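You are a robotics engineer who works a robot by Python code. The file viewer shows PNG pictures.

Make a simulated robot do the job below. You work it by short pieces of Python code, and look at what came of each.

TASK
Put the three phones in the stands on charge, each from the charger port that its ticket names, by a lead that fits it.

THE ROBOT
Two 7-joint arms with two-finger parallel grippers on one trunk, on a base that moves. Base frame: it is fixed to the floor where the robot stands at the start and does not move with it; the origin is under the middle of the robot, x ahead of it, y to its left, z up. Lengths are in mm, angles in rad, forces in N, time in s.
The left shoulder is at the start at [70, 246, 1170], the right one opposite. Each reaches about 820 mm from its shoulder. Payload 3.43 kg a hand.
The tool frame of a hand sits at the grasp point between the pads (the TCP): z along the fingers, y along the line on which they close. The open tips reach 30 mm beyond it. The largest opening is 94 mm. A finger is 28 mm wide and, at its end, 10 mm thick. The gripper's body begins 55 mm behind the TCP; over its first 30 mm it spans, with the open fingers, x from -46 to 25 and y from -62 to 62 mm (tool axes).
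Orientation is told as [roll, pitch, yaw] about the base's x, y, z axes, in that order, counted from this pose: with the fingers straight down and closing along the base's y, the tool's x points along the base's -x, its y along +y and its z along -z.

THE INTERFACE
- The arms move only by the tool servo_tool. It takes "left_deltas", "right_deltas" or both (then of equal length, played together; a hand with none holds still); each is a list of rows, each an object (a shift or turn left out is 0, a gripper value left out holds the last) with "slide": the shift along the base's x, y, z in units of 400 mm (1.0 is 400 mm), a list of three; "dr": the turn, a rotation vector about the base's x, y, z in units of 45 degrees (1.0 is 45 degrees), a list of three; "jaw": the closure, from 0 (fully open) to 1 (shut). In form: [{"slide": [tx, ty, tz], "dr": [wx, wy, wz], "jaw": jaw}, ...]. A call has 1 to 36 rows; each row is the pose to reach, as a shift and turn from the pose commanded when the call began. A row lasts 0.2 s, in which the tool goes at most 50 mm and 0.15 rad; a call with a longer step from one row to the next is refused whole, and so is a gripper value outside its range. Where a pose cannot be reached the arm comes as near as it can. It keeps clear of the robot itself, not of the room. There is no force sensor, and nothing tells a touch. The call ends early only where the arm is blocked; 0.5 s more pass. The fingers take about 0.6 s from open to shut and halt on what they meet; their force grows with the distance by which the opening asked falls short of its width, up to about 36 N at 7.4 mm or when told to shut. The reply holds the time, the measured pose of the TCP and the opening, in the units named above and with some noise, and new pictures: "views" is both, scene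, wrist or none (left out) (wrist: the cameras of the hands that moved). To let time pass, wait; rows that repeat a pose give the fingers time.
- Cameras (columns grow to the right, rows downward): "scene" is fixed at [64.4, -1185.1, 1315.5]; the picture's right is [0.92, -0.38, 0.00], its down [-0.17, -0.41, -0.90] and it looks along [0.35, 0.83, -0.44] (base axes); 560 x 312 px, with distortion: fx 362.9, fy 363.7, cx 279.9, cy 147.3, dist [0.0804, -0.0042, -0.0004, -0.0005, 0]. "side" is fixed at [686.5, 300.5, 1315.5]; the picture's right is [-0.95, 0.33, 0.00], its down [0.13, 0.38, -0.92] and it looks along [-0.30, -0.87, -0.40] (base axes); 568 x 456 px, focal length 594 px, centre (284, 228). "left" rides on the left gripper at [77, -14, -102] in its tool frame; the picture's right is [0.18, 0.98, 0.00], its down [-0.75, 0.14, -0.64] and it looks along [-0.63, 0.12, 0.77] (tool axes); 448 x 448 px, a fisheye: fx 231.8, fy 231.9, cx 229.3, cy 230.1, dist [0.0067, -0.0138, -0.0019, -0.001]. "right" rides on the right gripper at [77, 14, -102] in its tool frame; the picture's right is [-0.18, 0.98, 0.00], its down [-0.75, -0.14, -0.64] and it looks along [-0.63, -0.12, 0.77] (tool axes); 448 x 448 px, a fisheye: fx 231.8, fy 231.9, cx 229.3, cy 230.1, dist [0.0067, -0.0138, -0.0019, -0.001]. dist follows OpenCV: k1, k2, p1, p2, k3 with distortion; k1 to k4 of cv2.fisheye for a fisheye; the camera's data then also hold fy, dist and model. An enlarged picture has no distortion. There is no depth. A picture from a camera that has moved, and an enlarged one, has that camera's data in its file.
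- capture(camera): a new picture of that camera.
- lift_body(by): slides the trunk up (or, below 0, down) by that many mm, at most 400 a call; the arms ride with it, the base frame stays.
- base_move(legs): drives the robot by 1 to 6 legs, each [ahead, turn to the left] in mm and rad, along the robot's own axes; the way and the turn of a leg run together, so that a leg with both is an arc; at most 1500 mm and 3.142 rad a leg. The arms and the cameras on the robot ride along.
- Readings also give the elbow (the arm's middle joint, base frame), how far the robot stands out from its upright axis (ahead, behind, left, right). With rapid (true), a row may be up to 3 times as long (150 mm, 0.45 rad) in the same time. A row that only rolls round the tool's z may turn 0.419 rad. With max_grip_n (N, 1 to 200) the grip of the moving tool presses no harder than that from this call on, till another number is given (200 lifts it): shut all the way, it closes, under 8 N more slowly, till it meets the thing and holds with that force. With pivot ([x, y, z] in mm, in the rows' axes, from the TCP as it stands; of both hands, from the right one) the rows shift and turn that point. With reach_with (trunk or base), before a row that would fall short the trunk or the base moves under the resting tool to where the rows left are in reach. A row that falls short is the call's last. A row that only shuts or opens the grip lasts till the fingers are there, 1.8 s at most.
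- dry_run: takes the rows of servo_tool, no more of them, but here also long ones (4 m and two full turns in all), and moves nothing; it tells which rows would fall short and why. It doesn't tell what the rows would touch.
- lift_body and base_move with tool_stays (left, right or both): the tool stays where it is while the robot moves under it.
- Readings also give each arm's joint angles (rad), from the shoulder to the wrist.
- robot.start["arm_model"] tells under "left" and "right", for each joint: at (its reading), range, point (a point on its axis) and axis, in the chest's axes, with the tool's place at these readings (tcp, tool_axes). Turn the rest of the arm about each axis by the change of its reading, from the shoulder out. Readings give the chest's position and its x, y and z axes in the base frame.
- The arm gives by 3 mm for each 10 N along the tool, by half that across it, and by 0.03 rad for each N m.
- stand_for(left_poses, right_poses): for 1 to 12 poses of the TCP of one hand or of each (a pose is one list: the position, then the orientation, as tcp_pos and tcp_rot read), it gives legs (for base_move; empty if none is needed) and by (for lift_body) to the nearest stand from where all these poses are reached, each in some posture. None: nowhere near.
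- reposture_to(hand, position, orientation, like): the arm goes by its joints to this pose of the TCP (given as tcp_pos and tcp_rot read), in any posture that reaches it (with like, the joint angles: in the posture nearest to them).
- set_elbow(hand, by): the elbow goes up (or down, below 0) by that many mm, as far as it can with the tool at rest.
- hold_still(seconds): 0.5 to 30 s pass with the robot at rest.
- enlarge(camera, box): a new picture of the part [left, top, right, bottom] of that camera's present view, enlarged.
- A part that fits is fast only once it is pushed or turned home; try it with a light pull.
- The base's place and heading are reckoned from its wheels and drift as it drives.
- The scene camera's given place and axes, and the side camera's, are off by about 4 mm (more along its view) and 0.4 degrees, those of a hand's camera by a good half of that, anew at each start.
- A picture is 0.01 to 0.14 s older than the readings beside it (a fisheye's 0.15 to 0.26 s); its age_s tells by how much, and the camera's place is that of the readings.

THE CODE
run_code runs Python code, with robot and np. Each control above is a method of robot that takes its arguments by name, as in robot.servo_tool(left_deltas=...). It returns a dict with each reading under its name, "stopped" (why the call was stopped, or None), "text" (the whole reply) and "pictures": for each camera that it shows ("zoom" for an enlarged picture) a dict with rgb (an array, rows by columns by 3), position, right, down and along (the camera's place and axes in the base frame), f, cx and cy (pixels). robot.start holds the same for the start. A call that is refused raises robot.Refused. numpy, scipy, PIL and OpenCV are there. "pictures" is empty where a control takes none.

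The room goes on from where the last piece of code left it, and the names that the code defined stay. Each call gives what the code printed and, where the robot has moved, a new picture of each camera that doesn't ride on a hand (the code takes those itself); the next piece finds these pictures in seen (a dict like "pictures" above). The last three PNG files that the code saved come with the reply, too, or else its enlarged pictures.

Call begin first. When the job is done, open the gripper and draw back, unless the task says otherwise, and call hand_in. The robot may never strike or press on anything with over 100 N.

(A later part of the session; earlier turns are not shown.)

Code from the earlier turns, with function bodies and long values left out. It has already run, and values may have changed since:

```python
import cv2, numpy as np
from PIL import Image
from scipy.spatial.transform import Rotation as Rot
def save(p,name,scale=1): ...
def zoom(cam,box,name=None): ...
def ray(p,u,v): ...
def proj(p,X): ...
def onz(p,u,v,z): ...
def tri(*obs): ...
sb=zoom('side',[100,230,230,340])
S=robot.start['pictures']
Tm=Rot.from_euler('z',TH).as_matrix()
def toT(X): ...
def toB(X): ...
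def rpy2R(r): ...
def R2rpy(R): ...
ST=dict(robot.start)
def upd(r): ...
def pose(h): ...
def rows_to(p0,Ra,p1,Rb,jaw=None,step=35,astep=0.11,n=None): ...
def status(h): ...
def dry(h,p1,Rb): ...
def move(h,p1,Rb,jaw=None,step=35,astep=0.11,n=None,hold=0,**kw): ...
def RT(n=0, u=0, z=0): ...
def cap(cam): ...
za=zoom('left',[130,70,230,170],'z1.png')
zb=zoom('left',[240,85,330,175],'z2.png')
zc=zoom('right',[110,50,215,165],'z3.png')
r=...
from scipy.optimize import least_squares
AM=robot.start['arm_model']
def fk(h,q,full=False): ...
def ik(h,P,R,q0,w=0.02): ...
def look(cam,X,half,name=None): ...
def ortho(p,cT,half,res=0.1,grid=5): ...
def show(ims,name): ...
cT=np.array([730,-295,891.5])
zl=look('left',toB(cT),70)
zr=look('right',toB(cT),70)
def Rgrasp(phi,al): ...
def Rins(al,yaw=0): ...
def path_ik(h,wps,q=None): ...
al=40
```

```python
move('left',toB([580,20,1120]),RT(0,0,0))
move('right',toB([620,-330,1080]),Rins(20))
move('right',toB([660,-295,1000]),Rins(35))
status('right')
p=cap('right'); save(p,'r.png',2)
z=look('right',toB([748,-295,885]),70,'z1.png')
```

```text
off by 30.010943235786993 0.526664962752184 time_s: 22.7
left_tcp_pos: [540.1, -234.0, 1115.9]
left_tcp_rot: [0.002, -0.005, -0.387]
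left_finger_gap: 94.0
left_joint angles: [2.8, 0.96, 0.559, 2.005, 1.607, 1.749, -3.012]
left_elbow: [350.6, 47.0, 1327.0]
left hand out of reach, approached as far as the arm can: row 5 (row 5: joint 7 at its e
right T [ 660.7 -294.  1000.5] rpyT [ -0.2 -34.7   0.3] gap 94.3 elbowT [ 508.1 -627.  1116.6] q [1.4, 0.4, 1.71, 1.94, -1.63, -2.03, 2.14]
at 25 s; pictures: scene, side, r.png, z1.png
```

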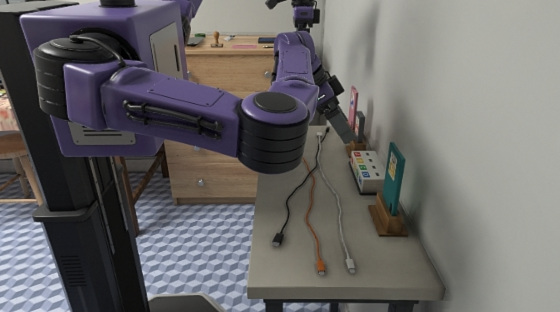

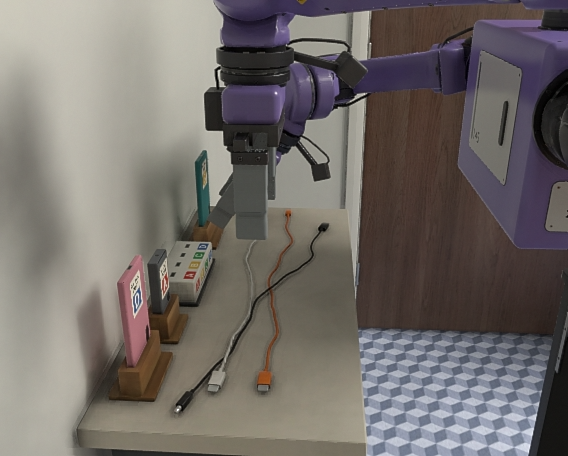

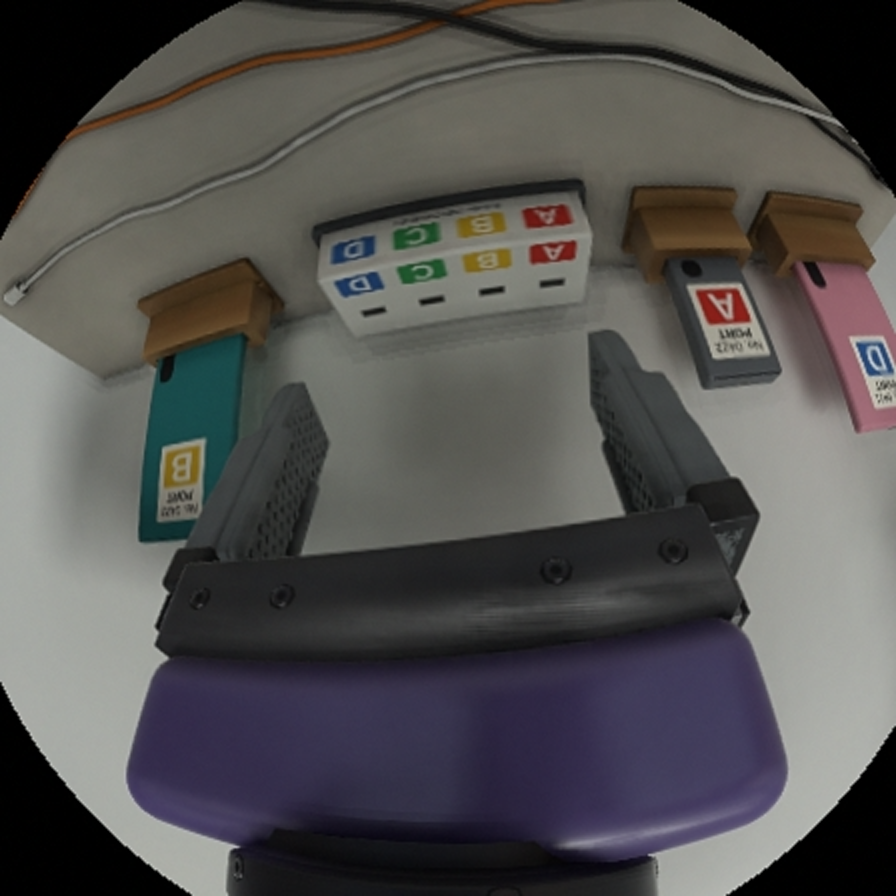

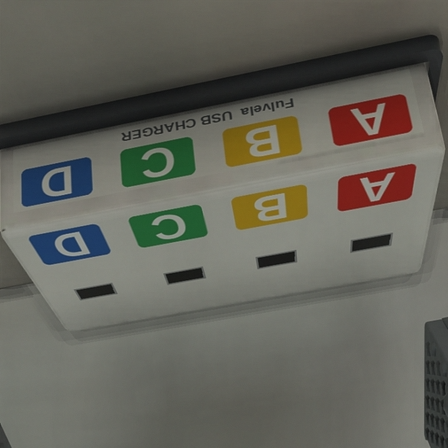

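```python
from scipy import ndimage as ndi
def rect_map(p,cT,hn,hu,res):
    gn=cT[0]-(np.arange(int(2*hn/res))-(int(2*hn/res)-1)/2)*res
    gu=cT[1]-(np.arange(int(2*hu/res))-(int(2*hu/res)-1)/2)*res
    U,Nn=np.meshgrid(gu,gn)
    X=np.stack([Nn.ravel(),U.ravel(),np.full(U.size,cT[2])],1)@Tm.T
    uv=proj(p,X).astype(np.float32)
    mx,my=uv[:,0].reshape(U.shape),uv[:,1].reshape(U.shape)
    im=cv2.remap(p['rgb'],mx,my,cv2.INTER_LINEAR,borderMode=cv2.BORDER_CONSTANT,borderValue=(0,0,0))
    return im,Nn,U
def det_ports(p,cT=(748,-295,888)):
    im,Nn,U=rect_map(p,cT,30,75,0.15)
    g=im.astype(float).mean(2); sat=im.max(2).astype(int)-im.min(2)
    bg=np.percentile(g[g>5],70)
    m=(g<bg*0.55)&(sat<25)
    lab,n=ndi.label(m); out=[]
    for i,s in enumerate(ndi.find_objects(lab)):
        mm=lab[s]==i+1; a=mm.sum()*0.15**2; h,w=np.array(mm.shape)*0.15
        if 45<a<130 and 11<w<18 and 3.5<h<10:
            c=np.array([Nn[s][mm].mean(),U[s][mm].mean(),cT[2]])
            k='ABCD'[int(np.clip(round((-244-c[1])/34),0,3))]
            out.append((k,proj(p,toB(c))[0],c,(round(w,1),round(h,1))))
    return out
OBS=[]
def collect(h):
    upd(robot.hold_still(seconds=0.5))
    z=look(h,toB([748,-295,885]),66)
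    d=det_ports(z); print(h,[(k,np.round(c[:2],1).tolist(),s) for k,uv,c,s in d])
    P,R=pose(h)
    for k,uv,c,s in d: OBS.append((h,k,uv,z,P,R))
collect('right')
for P,R in [([690,-295,970],Rins(35)),([660,-350,1000],Rins(25,25)),([660,-250,1020],Rins(25,-25)),([730,-295,1000],Rins(0)),([740,-295,1080],Rins(10)),([690,-295,1060],RT(0,0,0))]:
    move('right',toB(P),R); collect('right')
```

```text
right [('A', [753.1, -245.7], (np.float64(13.8), np.float64(6.1))), ('B', [753.0, -280.4], (np.float64(13.8), np.float64(6.1))), ('C', [752.9, -315.0], (np.float64(14.0), np.float64(6.1))), ('D', [752.9, -349.7], (np.float64(14.0), np.float64(6.1)))]
right [('A', [753.0, -245.3], (np.float64(14.0), np.float64(6.3))), ('B', [752.9, -280.2], (np.float64(14.1), np.float64(6.3))), ('C', [752.7, -315.3], (np.float64(14.1), np.float64(6.3))), ('D', [752.7, -350.4], (np.float64(14.1), np.float64(6.3)))]
right [('A', [752.3, -243.7], (np.float64(13.6), np.float64(5.8))), ('B', [752.2, -278.0], (np.float64(13.6), np.float64(6.0))), ('C', [752.0, -312.4], (np.float64(13.6), np.float64(6.1))), ('D', [751.9, -346.7], (np.float64(14.0), np.float64(6.1)))]
right [('A', [746.8, -247.6], (np.float64(13.8), np.float64(6.0))), ('B', [746.7, -281.9], (np.float64(13.6), np.float64(6.0))), ('C', [746.4, -316.1], (np.float64(13.6), np.float64(6.0))), ('D', [746.3, -350.4], (np.float64(13.6), np.float64(5.8)))]
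right [('A', [747.8, -246.8], (np.float64(13.6), np.float64(5.8))), ('B', [747.8, -280.9], (np.float64(13.6), np.float64(5.8))), ('C', [747.6, -315.0], (np.float64(13.5), np.float64(5.8))), ('D', [747.5, -349.2], (np.float64(13.6), np.float64(5.8)))]
right [('A', [748.1, -247.5], (np.float64(13.6), np.float64(6.0))), ('B', [748.1, -281.7], (np.float64(13.6), np.float64(5.8))), ('C', [748.0, -316.0], (np.float64(13.6), np.float64(6.0))), ('D', [747.9, -350.3], (np.float64(13.6), np.float64(5.8)))]
right [('A', [749.7, -247.1], (np.float64(13.6), np.float64(5.8))), ('B', [749.6, -281.3], (np.float64(13.6), np.float64(5.8))), ('C', [749.5, -315.5], (np.float64(13.6), np.float64(6.0))), ('D', [749.4, -349.8], (np.float64(13.6), np.float64(5.8)))]
at 37 s; pictures: scene, side, 069_zoom.png, 073_zoom.png, 077_zoom.png
```

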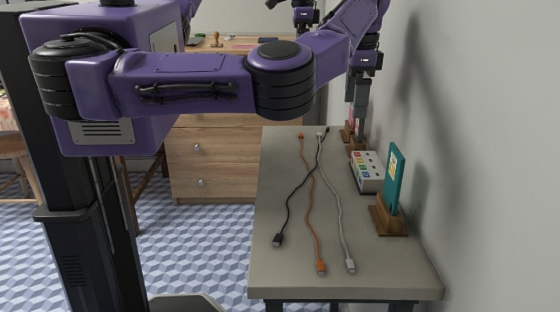

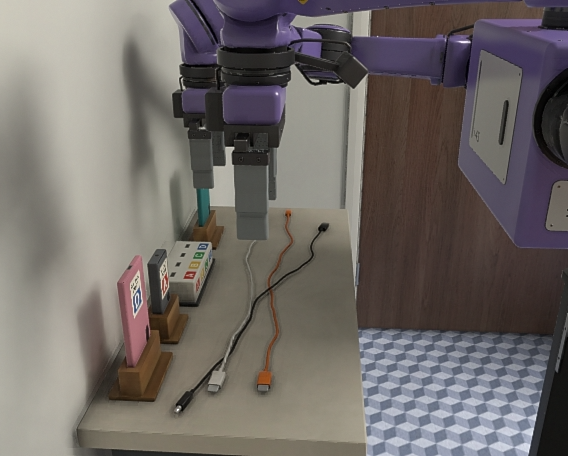

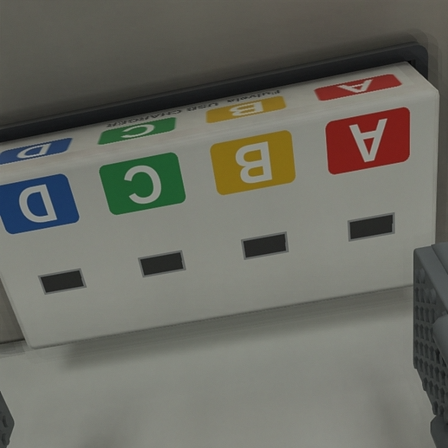

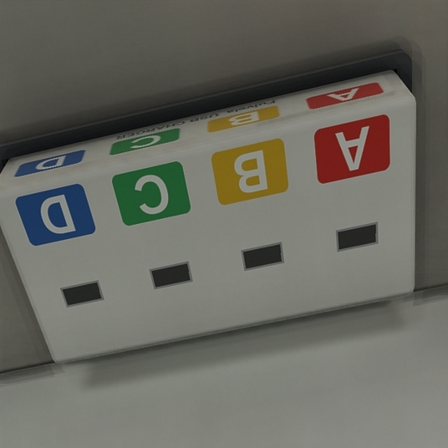

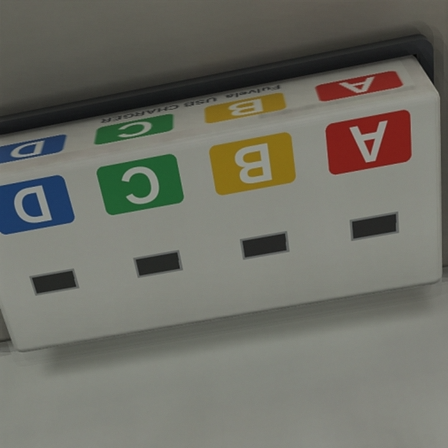

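```python
move('right',toB([560,-330,1120]),Rins(15))
move('right',toB([540,-640,1130]),Rins(15,0))
move('left',toB([600,-250,1100]),Rins(15))
for P,R in [([660,-295,1000],Rins(35)),([690,-295,970],Rins(35)),([660,-340,1010],Rins(25,25)),([660,-250,1010],Rins(25,-25)),([730,-295,1000],Rins(0)),([740,-295,1080],Rins(10)),([690,-295,1060],RT(0,0,0))]:
    move('left',toB(P),R); collect('left')
def corr_cam(p,P,R,x):
    # x: 3 shift (tool axes), 3 rotvec (tool axes)
    q=dict(p); dR=R@Rot.from_rotvec(x[3:6]).as_matrix()@R.T
    q['position']=p['position']+R@x[:3]
    for k in('right','down','along'): q[k]=dR@p[k]
    return q
def resid(x,pr=True):
    out=[]
    for h,k,uv,z,P,R in OBS:
        c=corr_cam(z,P,R,x[0:6] if h=='left' else x[6:12])
        s='ABCD'.index(k)-1.5
        X=toB([x[12]+s*x[16]*np.sin(x[15]),x[13]-s*x[16]*np.cos(x[15]),x[14]])
        out+=list((proj(c,X)[0]-uv)*np.linalg.norm(X-c['position'])/c['f'])
    if pr: out+=list(x[0:3]/2*0.3)+list(x[3:6]/0.004*0.3)+list(x[6:9]/2*0.3)+list(x[9:12]/0.004*0.3)
    return np.array(out)
x0=np.r_[np.zeros(12),748,-298,888,0,34.]
s=least_squares(resid,x0,x_scale=np.r_[[1,1,1,.004,.004,.004]*2,1,1,1,.01,.1])
print(np.round(s.x,4).tolist()); rr=resid(s.x,False).reshape(-1,2); print(rr.std(0).round(2).tolist())
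for o,e in zip(OBS,rr):
    if o[1]=='B': print(o[0],np.round(e,2).tolist())
```

```text
off by 4.102002416797383 0.31084036500567236 time_s: 41.5
left_tcp_pos: [540.6, -231.0, 1115.1]
left_tcp_rot: [0.0, -0.005, -0.387]
left_finger_gap: 94.0
left_joint angles: [2.81, 0.955, 0.552, 2.005, 1.614, 1.745, -3.016]
left_elbow: [351.6, 42.8, 1327.8]
right_tcp_pos: [250.0, -796.4, 1127.5]
right_tcp_rot: [0.003, -0.26, -0.391]
right_finge
left [('D', [752.9, -340.8], (np.float64(14.2), np.float64(6.4))), ('C', [752.6, -305.1], (np.float64(14.4), np.float64(6.6))), ('B', [752.5, -269.3], (np.float64(14.2), np.float64(6.6))), ('A', [752.3, -233.7], (np.float64(14.2), np.float64(6.3)))]
left [('B', [751.8, -269.7], (np.float64(14.4), np.float64(6.4))), ('C', [751.8, -305.3], (np.float64(14.2), np.float64(6.4))), ('D', [751.9, -340.9], (np.float64(14.1), np.float64(6.3))), ('A', [751.7, -234.2], (np.float64(14.1), np.float64(6.3)))]
left [('C', [747.1, -306.9], (np.float64(14.0), np.float64(6.3))), ('D', [747.2, -341.8], (np.float64(14.0), np.float64(6.1))), ('B', [747.1, -271.9], (np.float64(14.0), np.float64(6.1))), ('A', [746.9, -237.0], (np.float64(13.8), np.float64(6.0)))]
left [('B', [752.1, -272.4], (np.float64(14.0), np.float64(6.3))), ('C', [752.1, -307.6], (np.float64(14.1), np.float64(6.1))), ('D', [752.2, -342.8], (np.float64(14.0), np.float64(6.0))), ('A', [752.0, -237.3], (np.float64(14.1), np.float64(6.3)))]
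left [('D', [748.9, -341.8], (np.float64(14.1), np.float64(6.1))), ('B', [748.8, -270.9], (np.float64(14.1), np.float64(6.1))), ('C', [748.9, -306.3], (np.float64(14.1), np.float64(6.1))), ('A', [748.7, -235.5], (np.float64(14.1), np.float64(6.0)))]
left [('A', [747.8, -237.3], (np.float64(14.0), np.float64(6.1))), ('B', [747.8, -272.4], (np.float64(14.0), np.float64(6.0))), ('C', [747.8, -307.4], (np.float64(14.0), np.float64(6.0))), ('D', [747.8, -342.5], (np.float64(14.0), np.float64(6.0)))]
left [('D', [749.6, -340.5], (np.float64(13.8), np.float64(6.1))), ('A', [749.5, -235.9], (np.float64(13.8), np.float64(6.0))), ('B', [749.5, -270.8], (np.float64(13.8), np.float64(6.0))), ('C', [749.5, -305.7], (np.float64(13.8), np.float64(6.0)))]
[-1.1345, -5.5723, 3.0314, -0.0097, -0.0006, 0.0058, 0.7935, 2.7265, -1.3934, -0.0101, -0.0022, 0.0017, 747.3689, -292.785, 891.2739, -0.0081, 34.1606]
[0.66, 0.8]
right [-0.54, -0.87]
right [-0.18, -0.47]
right [-0.84, 0.16]
right [0.9, 0.65]
right [0.66, 0.7]
right [0.49, 0.56]
right [0.17, -1.12]
left [-1.08, -1.15]
left [-0.43, -0.15]
left [0.82, 1.72]
left [-0.3, 0.32]
left [0.41, -0.13]
left [0.59, -0.23]
left [-0.29, -0.66]
at 59 s; pictures: scene, side, 101_zoom.png, 105_zoom.png, 109_zoom.png
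```

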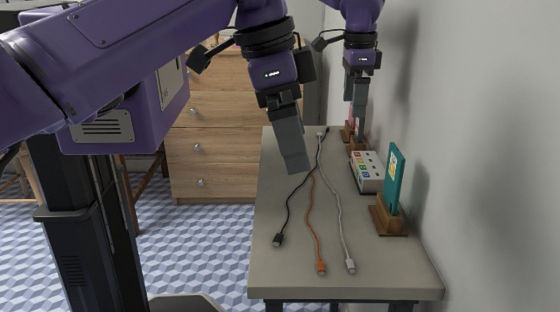

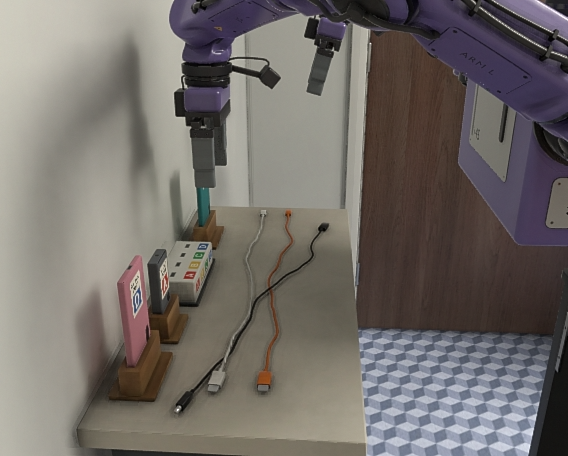

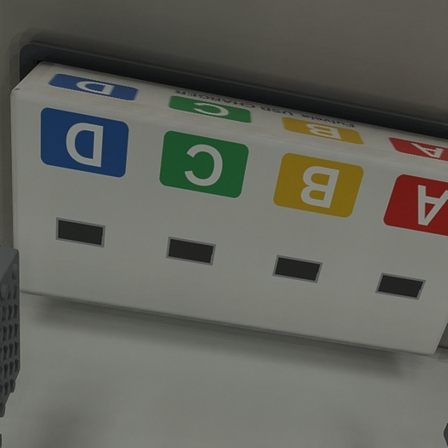

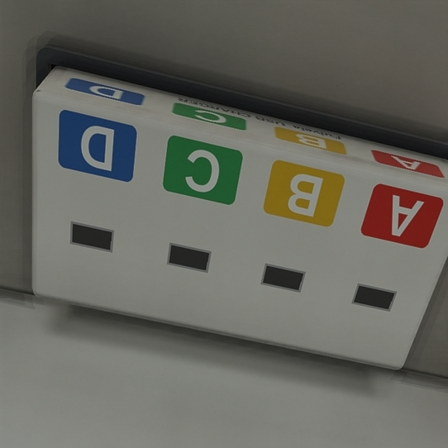

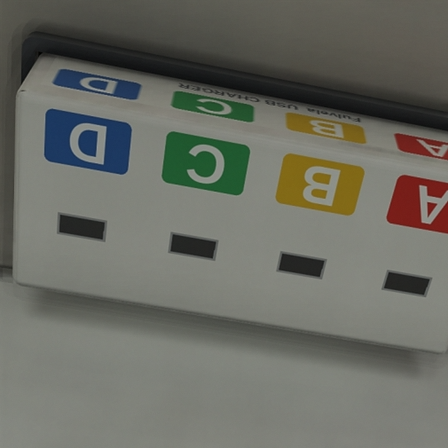

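```python
def fit_hand(h,obs,extra=None):
    def res(x,pr=True):
        out=[]
        for hh,k,uv,z,P,R in obs:
            if hh!=h: continue
            c=corr_cam(z,P,R,x[0:6]); s='ABCD'.index(k)-1.5
            X=toB([x[6]+s*34*np.sin(x[9]),x[7]-s*34*np.cos(x[9]),x[8]])
            out+=list((proj(c,X)[0]-uv)*np.linalg.norm(X-c['position'])/c['f'])
        if pr:
            out+=list(x[0:3]/2*0.3)+list(x[3:6]/0.004*0.3)
            if extra: out+=list(extra(x))
        return np.array(out)
    s=least_squares(res,np.r_[np.zeros(6),748,-298,888,0],x_scale=[1,1,1,.004,.004,.004,1,1,1,.01])
    print(h,np.round(s.x,4).tolist(),res(s.x,False).reshape(-1,2).std(0).round(2).tolist())
    return s.x
for h in('left','right'): fit_hand(h,OBS)
move('left',toB([600,-200,1080]),Rins(0),jaw=1-24/94,hold=3)
move('right',toB([600,-560,1080]),Rins(0),jaw=1-24/94,hold=3)
status('left');status('right')
def tool2B(h,v):
    P,R=pose(h); return P+R@np.array(v,float)
def overlay(p,lines,scale=2,color=(255,0,0)):
    im=cv2.resize(p['rgb'],None,fx=scale,fy=scale,interpolation=cv2.INTER_CUBIC)
    for L in lines:
        uv=(proj(p,np.array(L))+0.5)*scale-0.5
        cv2.polylines(im,[np.round(uv*16).astype(np.int32)],False,color,1,cv2.LINE_AA,4)
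    return im
def finger_lines(h):
    g=ST[h+'_finger_gap']/2
    return [[tool2B(h,v) for v in [(14,s*g,0),(14,s*g,30),(-14,s*g,30),(-14,s*g,0)]] for s in(1,-1)]+[[tool2B(h,v) for v in [(14,s*g,30),(14,s*(g+10),30),(14,s*(g+10),10)]] for s in(1,-1)]
FZ={}
for h in('left','right'):
    z=look(h,tool2B(h,[0,0,20]),32); FZ[h]=(z,*pose(h),ST[h+'_finger_gap'])
    Image.fromarray(overlay(z,finger_lines(h))).save(h+'.png')
```

```text
left [-2.8224, -6.8172, 4.0212, -0.0093, -0.0019, 0.0044, 749.0749, -294.1063, 891.7341, -0.0062] [0.65, 0.8]
right [1.254, 3.9861, -1.294, -0.0095, 0.0006, 0.0023, 745.8921, -291.6681, 891.0557, -0.0089] [0.38, 0.71]
left T [ 600.7 -199.7 1076.7] rpyT [-0.2  0.2  0.3] gap 23.8 elbowT [ 416.5   68.2 1349.9] q [2.4, 0.51, 0.96, 1.9, 1.78, 1.51, -2.53]
right T [ 601.2 -559.2 1081.1] rpyT [-0.1  0.1  0. ] gap 24.1 elbowT [ 382.9 -793.8 1174. ] q [1.56, 1.15, 1.9, 2.03, -0.55, -2.36, 1.8]
at 62 s; pictures: scene, side, left.png, right.png
```

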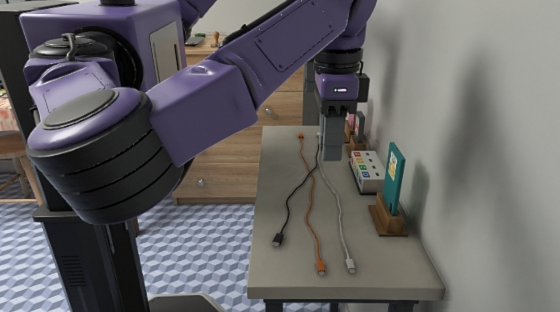

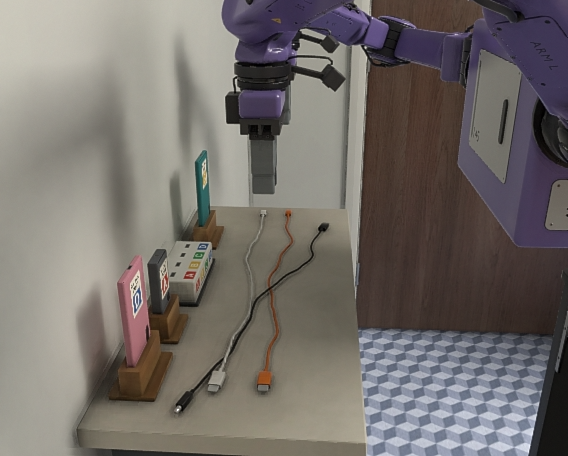

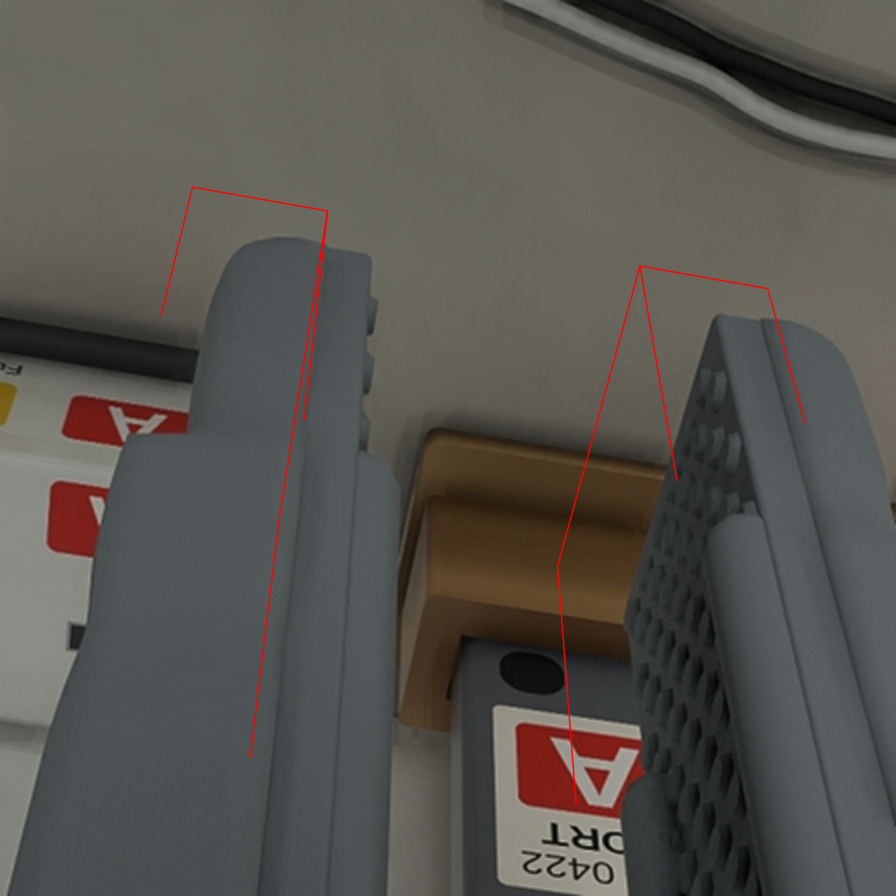

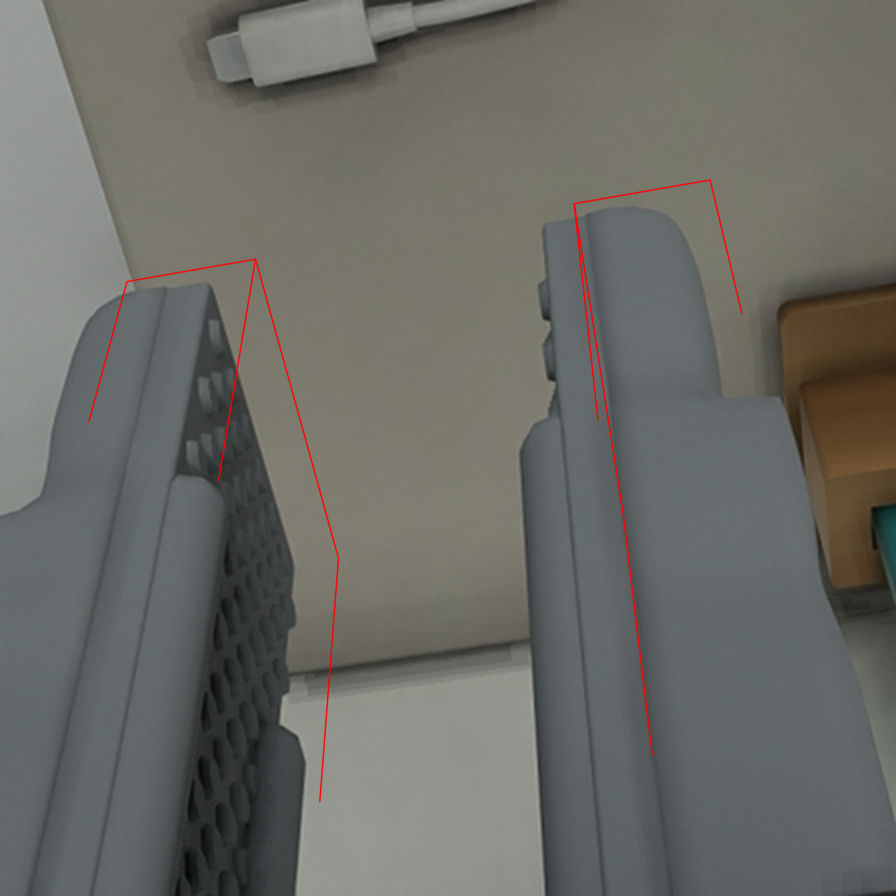

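```python
FP={'left':[((1,-1),(371,256)),((1,1),(716,315)),((-1,1),(625,622))],'right':[((1,-1),(209,283)),((1,1),(544,224)),((-1,-1),(294,575))]}
def res2(x,pr=True):
    out=[]
    for h,k,uv,z,P,R in OBS:
        c=corr_cam(z,P,R,x[0:6] if h=='left' else x[6:12]); s='ABCD'.index(k)-1.5
        o=x[16:19]*(1 if h=='left' else -1)
        X=toB(np.array([x[12]+s*34*np.sin(x[15]),x[13]-s*34*np.cos(x[15]),x[14]])+o)
        out+=list((proj(c,X)[0]-uv)*np.linalg.norm(X-c['position'])/c['f']*0.5)
    for h in FP:
        z,P,R,g=FZ[h]; c=corr_cam(z,P,R,x[0:6] if h=='left' else x[6:12])
        for (sx,sy),uv in FP[h]:
            X=P+R@np.array([sx*x[19],sy*(g/2+x[20]),x[21]])
            out+=list((proj(c,X)[0]-((np.array(uv)+.5)/2-.5))*np.linalg.norm(X-c['position'])/c['f']*(3 if sx>0 else 1))
    if pr: out+=list(x[0:3]/3*0.5)+list(x[3:6]/0.005*0.5)+list(x[6:9]/3*0.5)+list(x[9:12]/0.005*0.5)+list(x[16:19]*0.5)+[(x[19]-13.5)*0.5,(x[20]-1)*0.5,(x[21]-29.5)*0.7]
    return np.array(out)
x0=np.r_[np.zeros(12),748,-293,891,0,0,0,0,13.5,1,29.5]
s=least_squares(res2,x0,x_scale=np.r_[[1,1,1,.004,.004,.004]*2,1,1,1,.01,1,1,1,1,1,1])
print(np.round(s.x,4).tolist()); print(np.round(res2(s.x,False)[-12:],2).tolist(), res2(s.x,False)[:-12].std()*2)
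CAL={'left':s.x[0:6],'right':s.x[6:12]}
CH=s.x[12:16]
def port(k):
    t='ABCD'.index(k)-1.5
    return np.array([CH[0]+t*34*np.sin(CH[3]),CH[1]-t*34*np.cos(CH[3]),CH[2]])
def cap(cam):
    p=robot.capture(camera=cam)['pictures'][cam]
    return fix(cam,p)
def fix(cam,p):
    if cam in CAL: return corr_cam(p,*pose(cam),CAL[cam])
    if cam in FIXC:
        q=dict(p); dR,dt=FIXC[cam]; q['position']=p['position']+dt
        for k in('right','down','along'): q[k]=dR@p[k]
        return q
    return p
FIXC={}
def zoom(cam,box,name=None):
    p=robot.enlarge(camera=cam,box=box)['pictures']['zoom']
    if name: save(p,name)
    return fix(cam,p)
move('left',toB([640,-70,1080]),Rins(0),jaw=0,hold=3)
move('right',toB([620,-560,1080]),Rins(0),jaw=0,hold=3)
ims=[]
for cT in ([575,-35,858],[635,-35,858],[675,5,858]):
    z=look('left',toB(np.array(cT)+[10,0,0]),38); ims.append(ortho(z,np.array(cT)+[10,0,0],32,0.13))
show(ims,'o1.png'); ims=[]
for cT in ([510,-522,858],[585,-592,857],[635,-590,857]):
    z=look('right',toB(np.array(cT)+[10,0,0]),38); ims.append(ortho(z,np.array(cT)+[10,0,0],32,0.13))
show(ims,'o2.png')
```

```text
[0.2855, -4.4167, 6.0575, -0.0028, -0.005, 0.0038, 1.2538, 2.0851, -1.3882, -0.0079, 0.0004, -0.001, 746.6759, -293.4671, 890.1777, -0.0039, 0.6592, 0.1978, -0.9386, 13.9205, 0.809, 28.9661]
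[0.11, 0.06, -0.02, -0.12, -0.09, -0.49, -0.19, 0.03, 0.06, 0.01, 0.06, 0.05] 0.7402123262392257
at 65 s; pictures: scene, side, o1.png, o2.png
```

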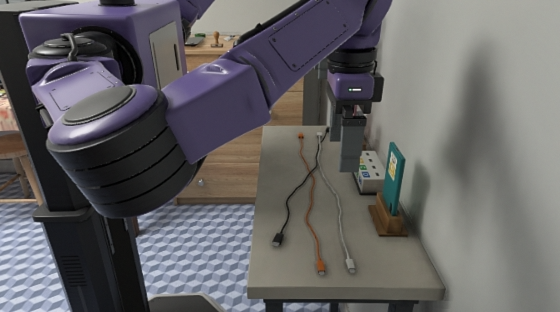

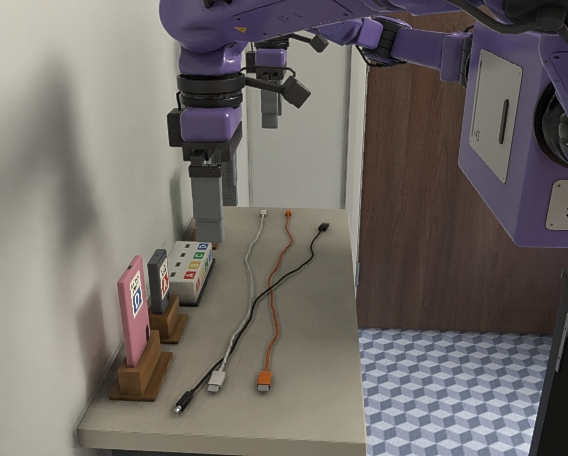

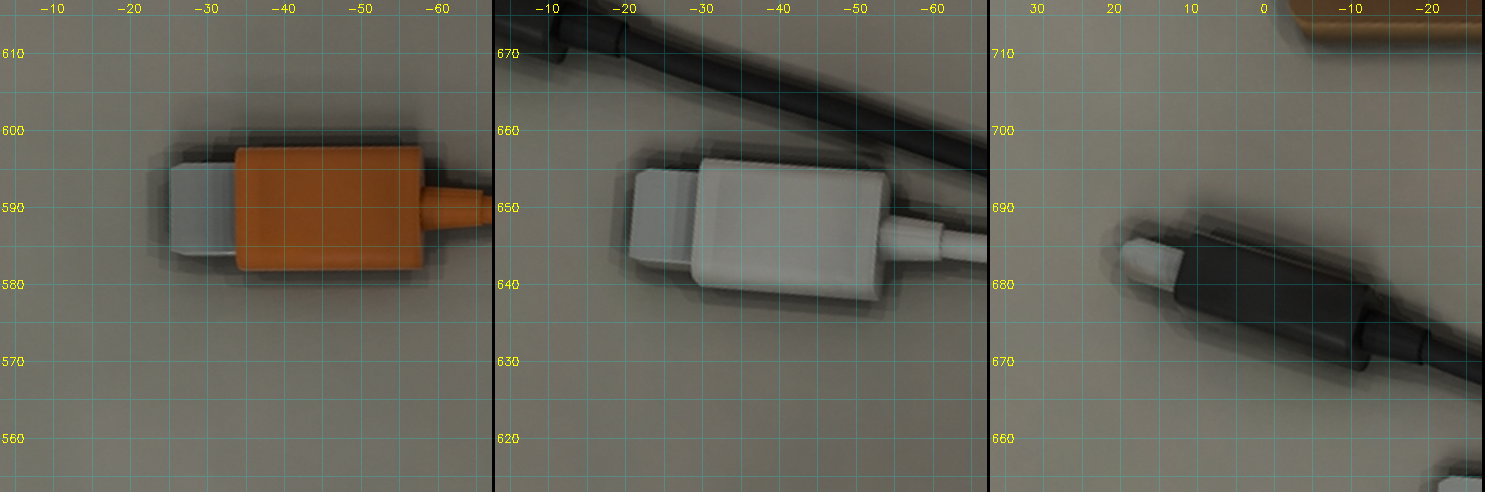

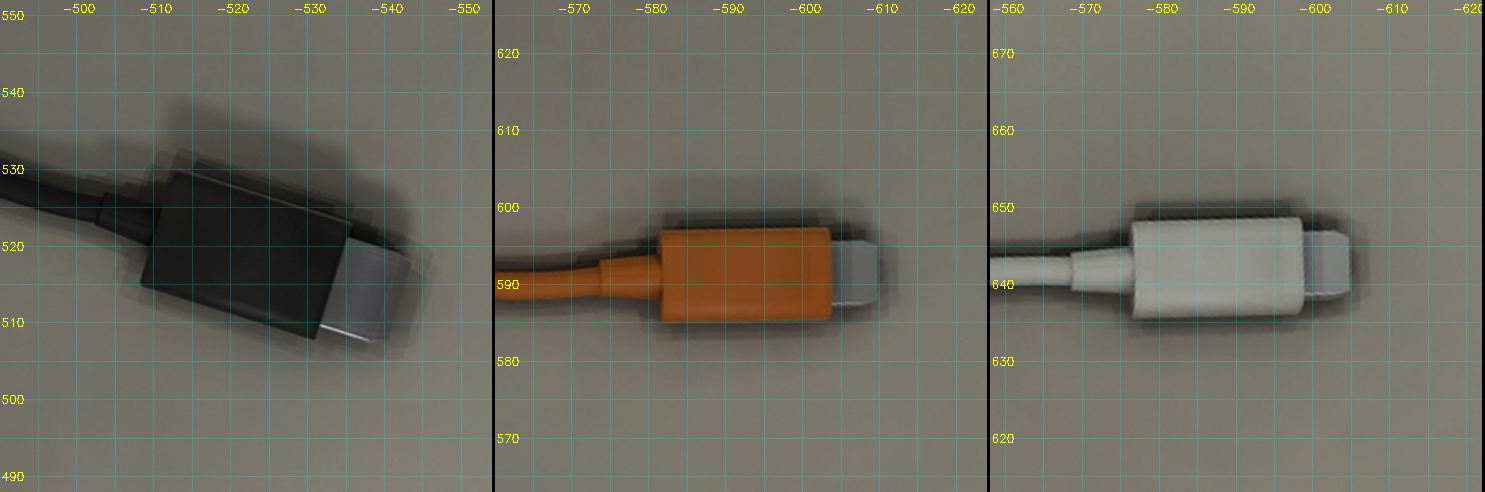

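```python
dRz=Rot.from_euler('z',-0.005).as_matrix()
for cam in('side','scene'):
    p0=S[cam]['position']; c=toB([737.1,-294.7,891.5])
    FIXC[cam]=(dRz, dRz@(p0-c)+toB([746.4,-293.5,890.5])-p0)
C1=np.array([-14,0,29.])   # lowest finger corner, tool frame
ZT=850.
def tcp_for(cornerT,R): return toB(cornerT)-R@C1
def cornerT(h): return toT(tool2B(h,C1))
def J(gap): return float(np.clip(1-gap/94,0,1))
move('left',toB([600,10,1130]),RT(0,-15,40))
status('left')
Rg=Rgrasp(87,35)
q=path_ik('right',[('a',toB([600,-330,1050]),Rgrasp(87,60)),('b',tcp_for([648,-34,910],Rg),Rg),('c',tcp_for([648,-34,851],Rg),Rg),('d',tcp_for([628,-48,851],Rg),Rg),('e',tcp_for([748,-276,940],Rins(35)),Rins(35))])
```

```text
left T [ 598.9    9.  1131.1] rpyT [  0.2 -15.4  39.7] gap 94.1 elbowT [ 302.8  190.6 1306.6] q [2.77, 1.05, 0.7, 2.1, 1.26, 1.84, -2.25]
right a err 0.0 [2.11, 0.75, 1.13, 2.03, -0.74, -1.03, 2.97] elbow [ 441.9 -717.6 1274.1] wrist [ 595.  -424.8 1214.6]
right b err 0.0 [1.49, -0.01, 1.32, 1.26, -0.98, -0.46, 2.68] elbow [ 522.7 -507.8 1134.1] wrist [ 639.  -205.1 1047.1]
right c err 0.0 [1.33, -0.04, 1.33, 1.16, -1.0, -0.45, 2.55] elbow [ 513.4 -498.8 1091.5] wrist [ 639.  -205.1  988.1]
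right d err 0.0 [1.4, 0.02, 1.25, 1.31, -1.06, -0.34, 2.63] elbow [ 519.5 -516.6 1107.8] wrist [ 619.  -219.1  988.1]
right e err 0.0 [2.0, 0.13, 0.97, 1.67, -1.54, -1.16, 2.01] elbow [ 507.  -552.6 1270.9] wrist [ 610.9 -276.  1111.3]
at 67 s; pictures: scene, side
```

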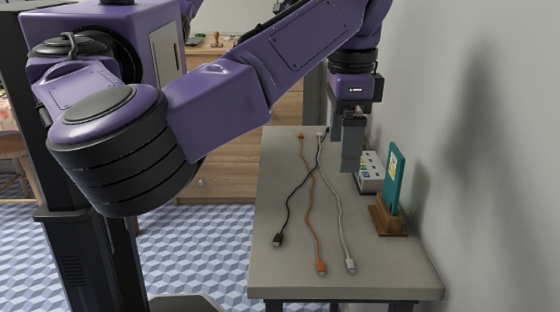

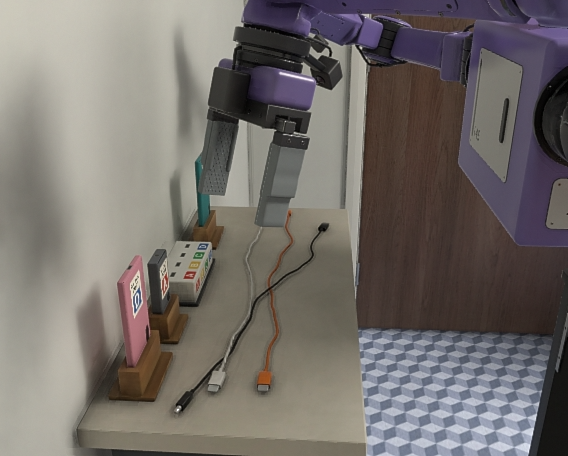

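```python
move('left',toB([450,150,1150]),RT(0,-15,60))
move('right',toB([590,-380,1060]),Rins(30))
status('right')
def dry_path(h,wps):
    p0,Ra=pose(h); rows=[]
    for P,R in wps:
        rows.append({'slide':list(map(float,(P-p0)/400)),'dr':list(map(float,Rot.from_matrix(R@Ra.T).as_rotvec()/(np.pi/4)))})
    r=robot.dry_run(**{h+'_deltas':rows}); print(r['text'])
dry_path('right',[(toB([610,-200,1000]),RT(25,-25,-30)),(tcp_for([640,-40,920],Rg),Rg),(tcp_for([648,-34,851],Rg),Rg)])
print(np.degrees(R2rpy(Tm.T@Rg)))
path_ik('right',[('b',tcp_for([640,-40,920],Rg),Rg),('c',tcp_for([648,-34,851],Rg),Rg)])
dry_path('right',[(tcp_for([640,-40,920],Rg),Rg),(tcp_for([648,-34,851],Rg),Rg)])
```

```text
right T [ 591.1 -376.3 1061. ] rpyT [ -0.1 -30.   -0.1] gap 93.7 elbowT [ 475.4 -706.5 1157.1] q [1.5, 0.7, 1.82, 2.29, -1.24, -2.19, 2.28]
every row is in reach
[  0.  55. -93.]
right b err 0.0 [0.96, -0.01, 1.97, 1.33, -1.62, -1.01, 2.95] elbow [ 479.1 -507.5 1015. ] wrist [ 631.  -211.1 1057.1]
right c err 0.0 [0.87, -0.07, 1.96, 1.15, -1.61, -0.9, 2.72] elbow [ 461.8 -490.2  995. ] wrist [ 639.  -205.1  988.1]
every row is in reach
at 72 s; pictures: scene, side
```

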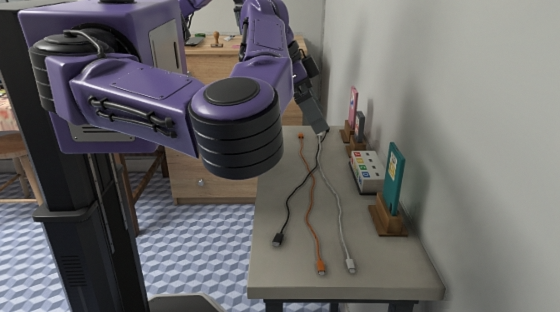

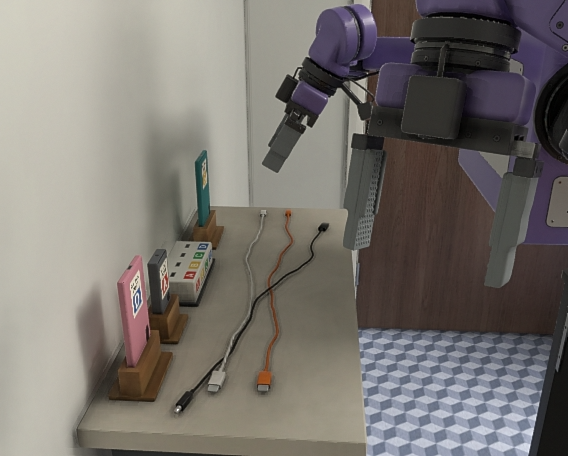

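```python
move('right',tcp_for([640,-40,920],Rg),Rg,jaw=J(22))
status('right'); print(cornerT('right'))
move('right',tcp_for([648,-34,880],Rg),Rg)
status('right'); print(cornerT('right'))
z=look('right',toB([648,-40,860]),40,'z1.png')
show([ortho(z,np.array([648,-40,858]),32,0.1)],'o.png')
z=look('side',toB([648,-40,875]),55,'z2.png')
```

```text
right T [636.6 -58.2 946.8] rpyT [  0.5  54.8 -93. ] gap 22.4 elbowT [ 474.6 -508.  1014.6] q [0.94, -0.01, 1.99, 1.34, -1.64, -1.02, 2.95]
[637.6 -42.6 918.7]
right T [648.5 -50.3 910. ] rpyT [ -0.4  54.8 -93. ] gap 22.4 elbowT [ 465.4 -492.  1005.1] q [0.9, -0.07, 1.99, 1.19, -1.61, -0.96, 2.79]
[649.1 -34.7 881.8]
at 77 s; pictures: scene, side, z1.png, o.png, z2.png
```

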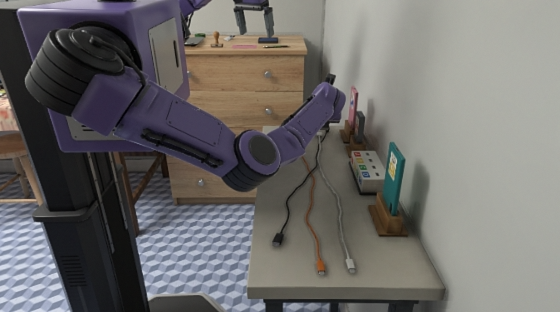

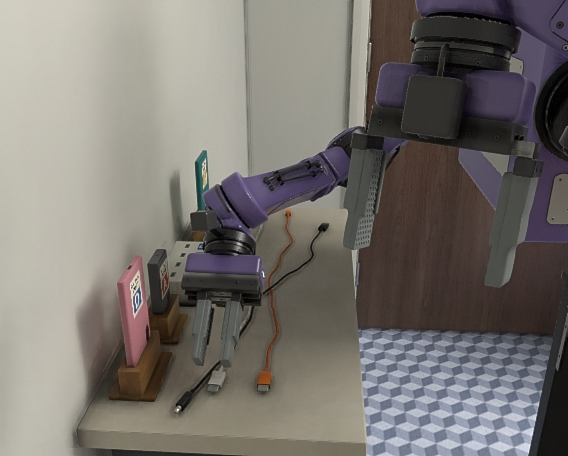

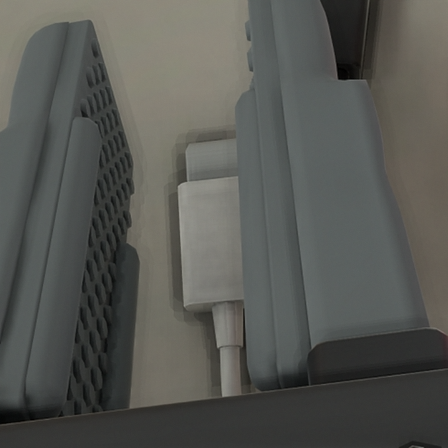

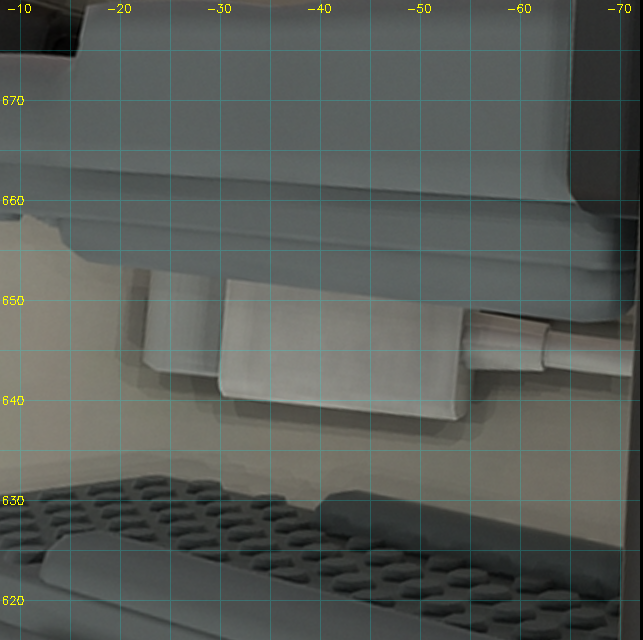

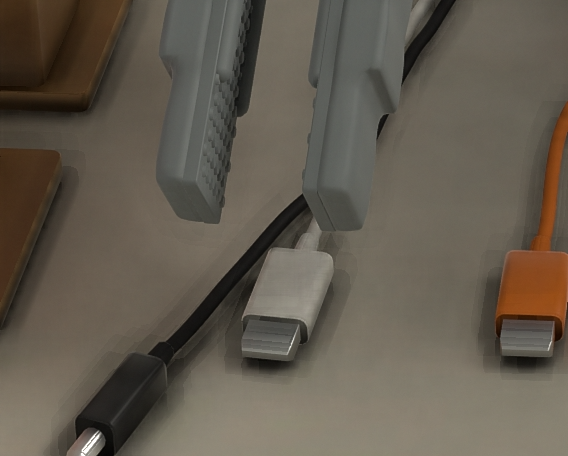

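```python
def rel(h,dT=(0,0,0),drT=(0,0,0),jaw=None,n=1,hold=0,**kw):
    """relative move, table axes; drT in degrees"""
    rows=[]
    for i in range(1,n+1):
        row={'slide':list(map(float,toB(dT)*i/n/400)),'dr':list(map(float,toB(np.radians(drT))*i/n/(np.pi/4)))}
        if jaw is not None: row['jaw']=float(jaw)
        rows.append(row)
    return upd(robot.servo_tool(**{h+'_deltas':rows+[rows[-1]]*hold},**kw))
def perr(h,P,R):
    p,r=pose(h); return toT(P-p),np.degrees(toT(Rot.from_matrix(R@r.T).as_rotvec()))
def settle(h,P,R,tol=0.35,atol=0.25,it=4,v=False):
    for i in range(it):
        e,ea=perr(h,P,R)
        if v: print('  err',np.round(e,2).tolist(),np.round(ea,2).tolist())
        if np.abs(e).max()<tol and np.abs(ea).max()<atol: break
        rel(h,e,ea,hold=1)
    e,ea=perr(h,P,R); return np.round(e,2).tolist(),np.round(ea,2).tolist()
Rg=Rgrasp(85,35)
P=tcp_for([647.8,-34,868],Rg)
move('right',P,Rg)
print(settle('right',P,Rg,v=True))
for i in range(5):
    rel('right',(0,0,-1),hold=1); print(np.round(cornerT('right'),2).tolist(),ST['time_s'],ST['chest position'])
for i in range(4):
    rel('right',(0.5,0,0),hold=1); print(np.round(cornerT('right'),2).tolist())
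for i in range(4):
    rel('right',(-0.5,0,0),hold=1); print(np.round(cornerT('right'),2).tolist())
```

```text
err [-1.25, 0.16, 1.0] [-0.43, 0.36, 0.1]
  err [1.44, 0.2, 0.5] [0.04, -0.2, -0.02]
  err [-0.63, -0.56, -0.3] [0.04, -0.2, -0.02]
  err [1.12, 0.71, -0.8] [-0.04, 0.27, 0.06]
([0.02, -0.29, 0.7], [-0.08, -0.22, -0.01])
[647.92, -31.12, 866.7] 79.9 [34.5, -338.6, 1173.9]
[649.07, -33.89, 864.9] 80.4 [34.4, -338.7, 1173.9]
[649.09, -33.8, 864.8] 80.8 [34.4, -338.6, 1173.9]
[649.67, -32.59, 863.8] 81.3 [34.5, -338.6, 1173.9]
[647.12, -32.57, 861.88] 81.8 [34.4, -338.6, 1173.9]
[648.26, -33.17, 862.47]
[649.59, -32.72, 863.17]
[649.52, -32.59, 863.42]
[649.45, -32.94, 861.32]
[648.68, -32.45, 861.58]
[648.5, -32.41, 861.7]
[648.37, -33.66, 861.8]
[646.29, -32.92, 862.48]
at 86 s; pictures: scene, side
```

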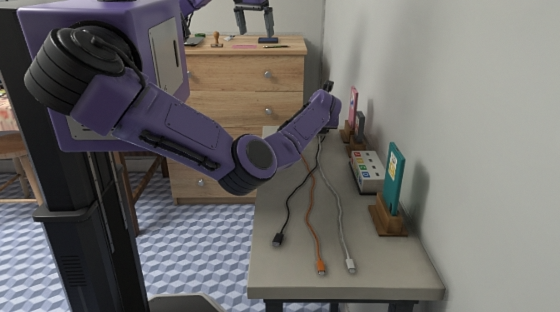

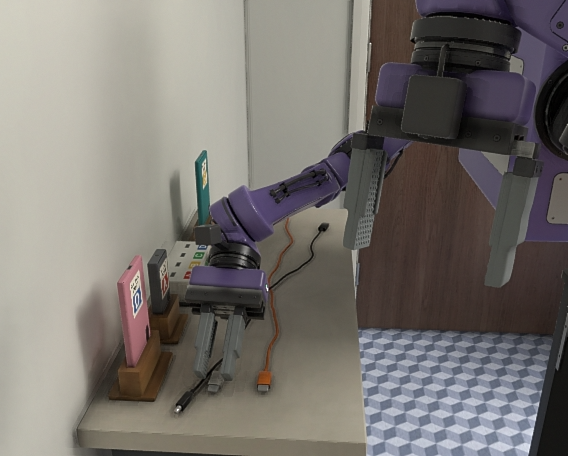

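```python
rel('right',(0,0,8),hold=1)
uv=proj(cap('side'),tool2B('right',[0,0,15]))[0]
box=[float(round(uv[0]-50)),float(round(uv[1]-40)),float(round(uv[0]+50)),float(round(uv[1]+40))]
z0=zoom('side',box,'z1.png')
c0=proj(z0,tool2B('right',[5,-15,15]))[0]
def track(z0,z1,c,hw=45):
    g0=cv2.cvtColor(z0['rgb'],cv2.COLOR_RGB2GRAY).astype(np.float32); g1=cv2.cvtColor(z1['rgb'],cv2.COLOR_RGB2GRAY).astype(np.float32)
    x,y=int(c[0]),int(c[1]); t=g0[y-hw:y+hw,x-hw:x+hw]
    m=cv2.matchTemplate(g1,t,cv2.TM_CCOEFF_NORMED); _,mx,_,l=cv2.minMaxLoc(m)
    a,b=l; 
    dx=(m[b,a-1]-m[b,a+1])/(2*(m[b,a-1]-2*m[b,a]+m[b,a+1])); dy=(m[b-1,a]-m[b+1,a])/(2*(m[b-1,a]-2*m[b,a]+m[b+1,a]))
    return np.array([a+dx+hw-x,b+dy+hw-y]),mx
c0=proj(z0,tool2B('right',[5,-17,-10]))[0]
X0=tool2B('right',[5,-17,-10]); mmpp=np.linalg.norm(X0-z0['position'])/z0['f']; print(mmpp,c0)
cum=np.zeros(3)
for d in [(.5,0,0)]*4+[(-.5,0,0)]*4+[(0,0,.5)]*4+[(0,0,-.5)]*4+[(0,0,0)]*2:
    rel('right',d,hold=1); cum+=d
    z1_=zoom('side',box); t,mx=track(z0,z1_,c0,25)
    print(cum.tolist(),'cmd',np.round((proj(z0,X0+toB(cum))[0]-c0)*mmpp,2).tolist(),'seen',np.round(t*mmpp,2).tolist(),'read',np.round((proj(z0,tool2B('right',[5,-17,-10]))[0]-c0)*mmpp,2).tolist(),round(mx,2))
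```

```text
0.21588734195273684 [377.9 111.2]
[0.5, 0.0, 0.0] cmd [-0.51, -0.02] seen [0.0, 0.44] read [0.05, 0.07] 0.99
[1.0, 0.0, 0.0] cmd [-1.01, -0.03] seen [-1.28, -0.59] read [-1.46, 0.87] 0.99
[1.5, 0.0, 0.0] cmd [-1.52, -0.05] seen [-1.5, 0.24] read [-1.6, 1.07] 0.99
[2.0, 0.0, 0.0] cmd [-2.03, -0.07] seen [-2.38, -0.03] read [-2.59, 1.51] 0.99
[1.5, 0.0, 0.0] cmd [-1.52, -0.05] seen [-1.94, 1.07] read [-2.07, 0.28] 0.99
[1.0, 0.0, 0.0] cmd [-1.01, -0.03] seen [-1.72, 0.85] read [-1.94, 0.31] 0.99
[0.5, 0.0, 0.0] cmd [-0.51, -0.02] seen [-1.72, 1.08] read [-1.93, 0.24] 0.99
[0.0, 0.0, 0.0] cmd [0.0, 0.0] seen [-0.42, -1.68] read [-0.14, 0.41] 0.99
[0.0, 0.0, 0.5] cmd [-0.02, -0.43] seen [-0.65, -0.65] read [-0.16, 0.77] 0.99
[0.0, 0.0, 1.0] cmd [-0.04, -0.86] seen [-1.07, 0.26] read [-0.16, -0.45] 0.99
[0.0, 0.0, 1.5] cmd [-0.05, -1.29] seen [-1.08, -1.29] read [-0.14, -0.87] 0.99
[0.0, 0.0, 2.0] cmd [-0.07, -1.72] seen [0.0, -1.52] read [0.68, -0.74] 0.99
[0.0, 0.0, 1.5] cmd [-0.05, -1.29] seen [0.22, -2.54] read [0.66, -0.63] 0.99
[0.0, 0.0, 1.0] cmd [-0.04, -0.86] seen [-0.21, -0.87] read [0.48, -0.39] 0.99
[0.0, 0.0, 0.5] cmd [-0.02, -0.43] seen [0.21, -0.66] read [-0.05, 2.05] 0.99
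[0.0, 0.0, 0.0] cmd [0.0, 0.0] seen [0.01, -0.83] read [-0.21, 1.77] 0.99
[0.0, 0.0, 0.0] cmd [0.0, 0.0] seen [-0.21, -0.39] read [-0.35, 1.7] 0.99
[0.0, 0.0, 0.0] cmd [0.0, 0.0] seen [-0.22, -0.46] read [-0.35, 1.7] 0.99
at 97 s; pictures: scene, side, z1.png
```

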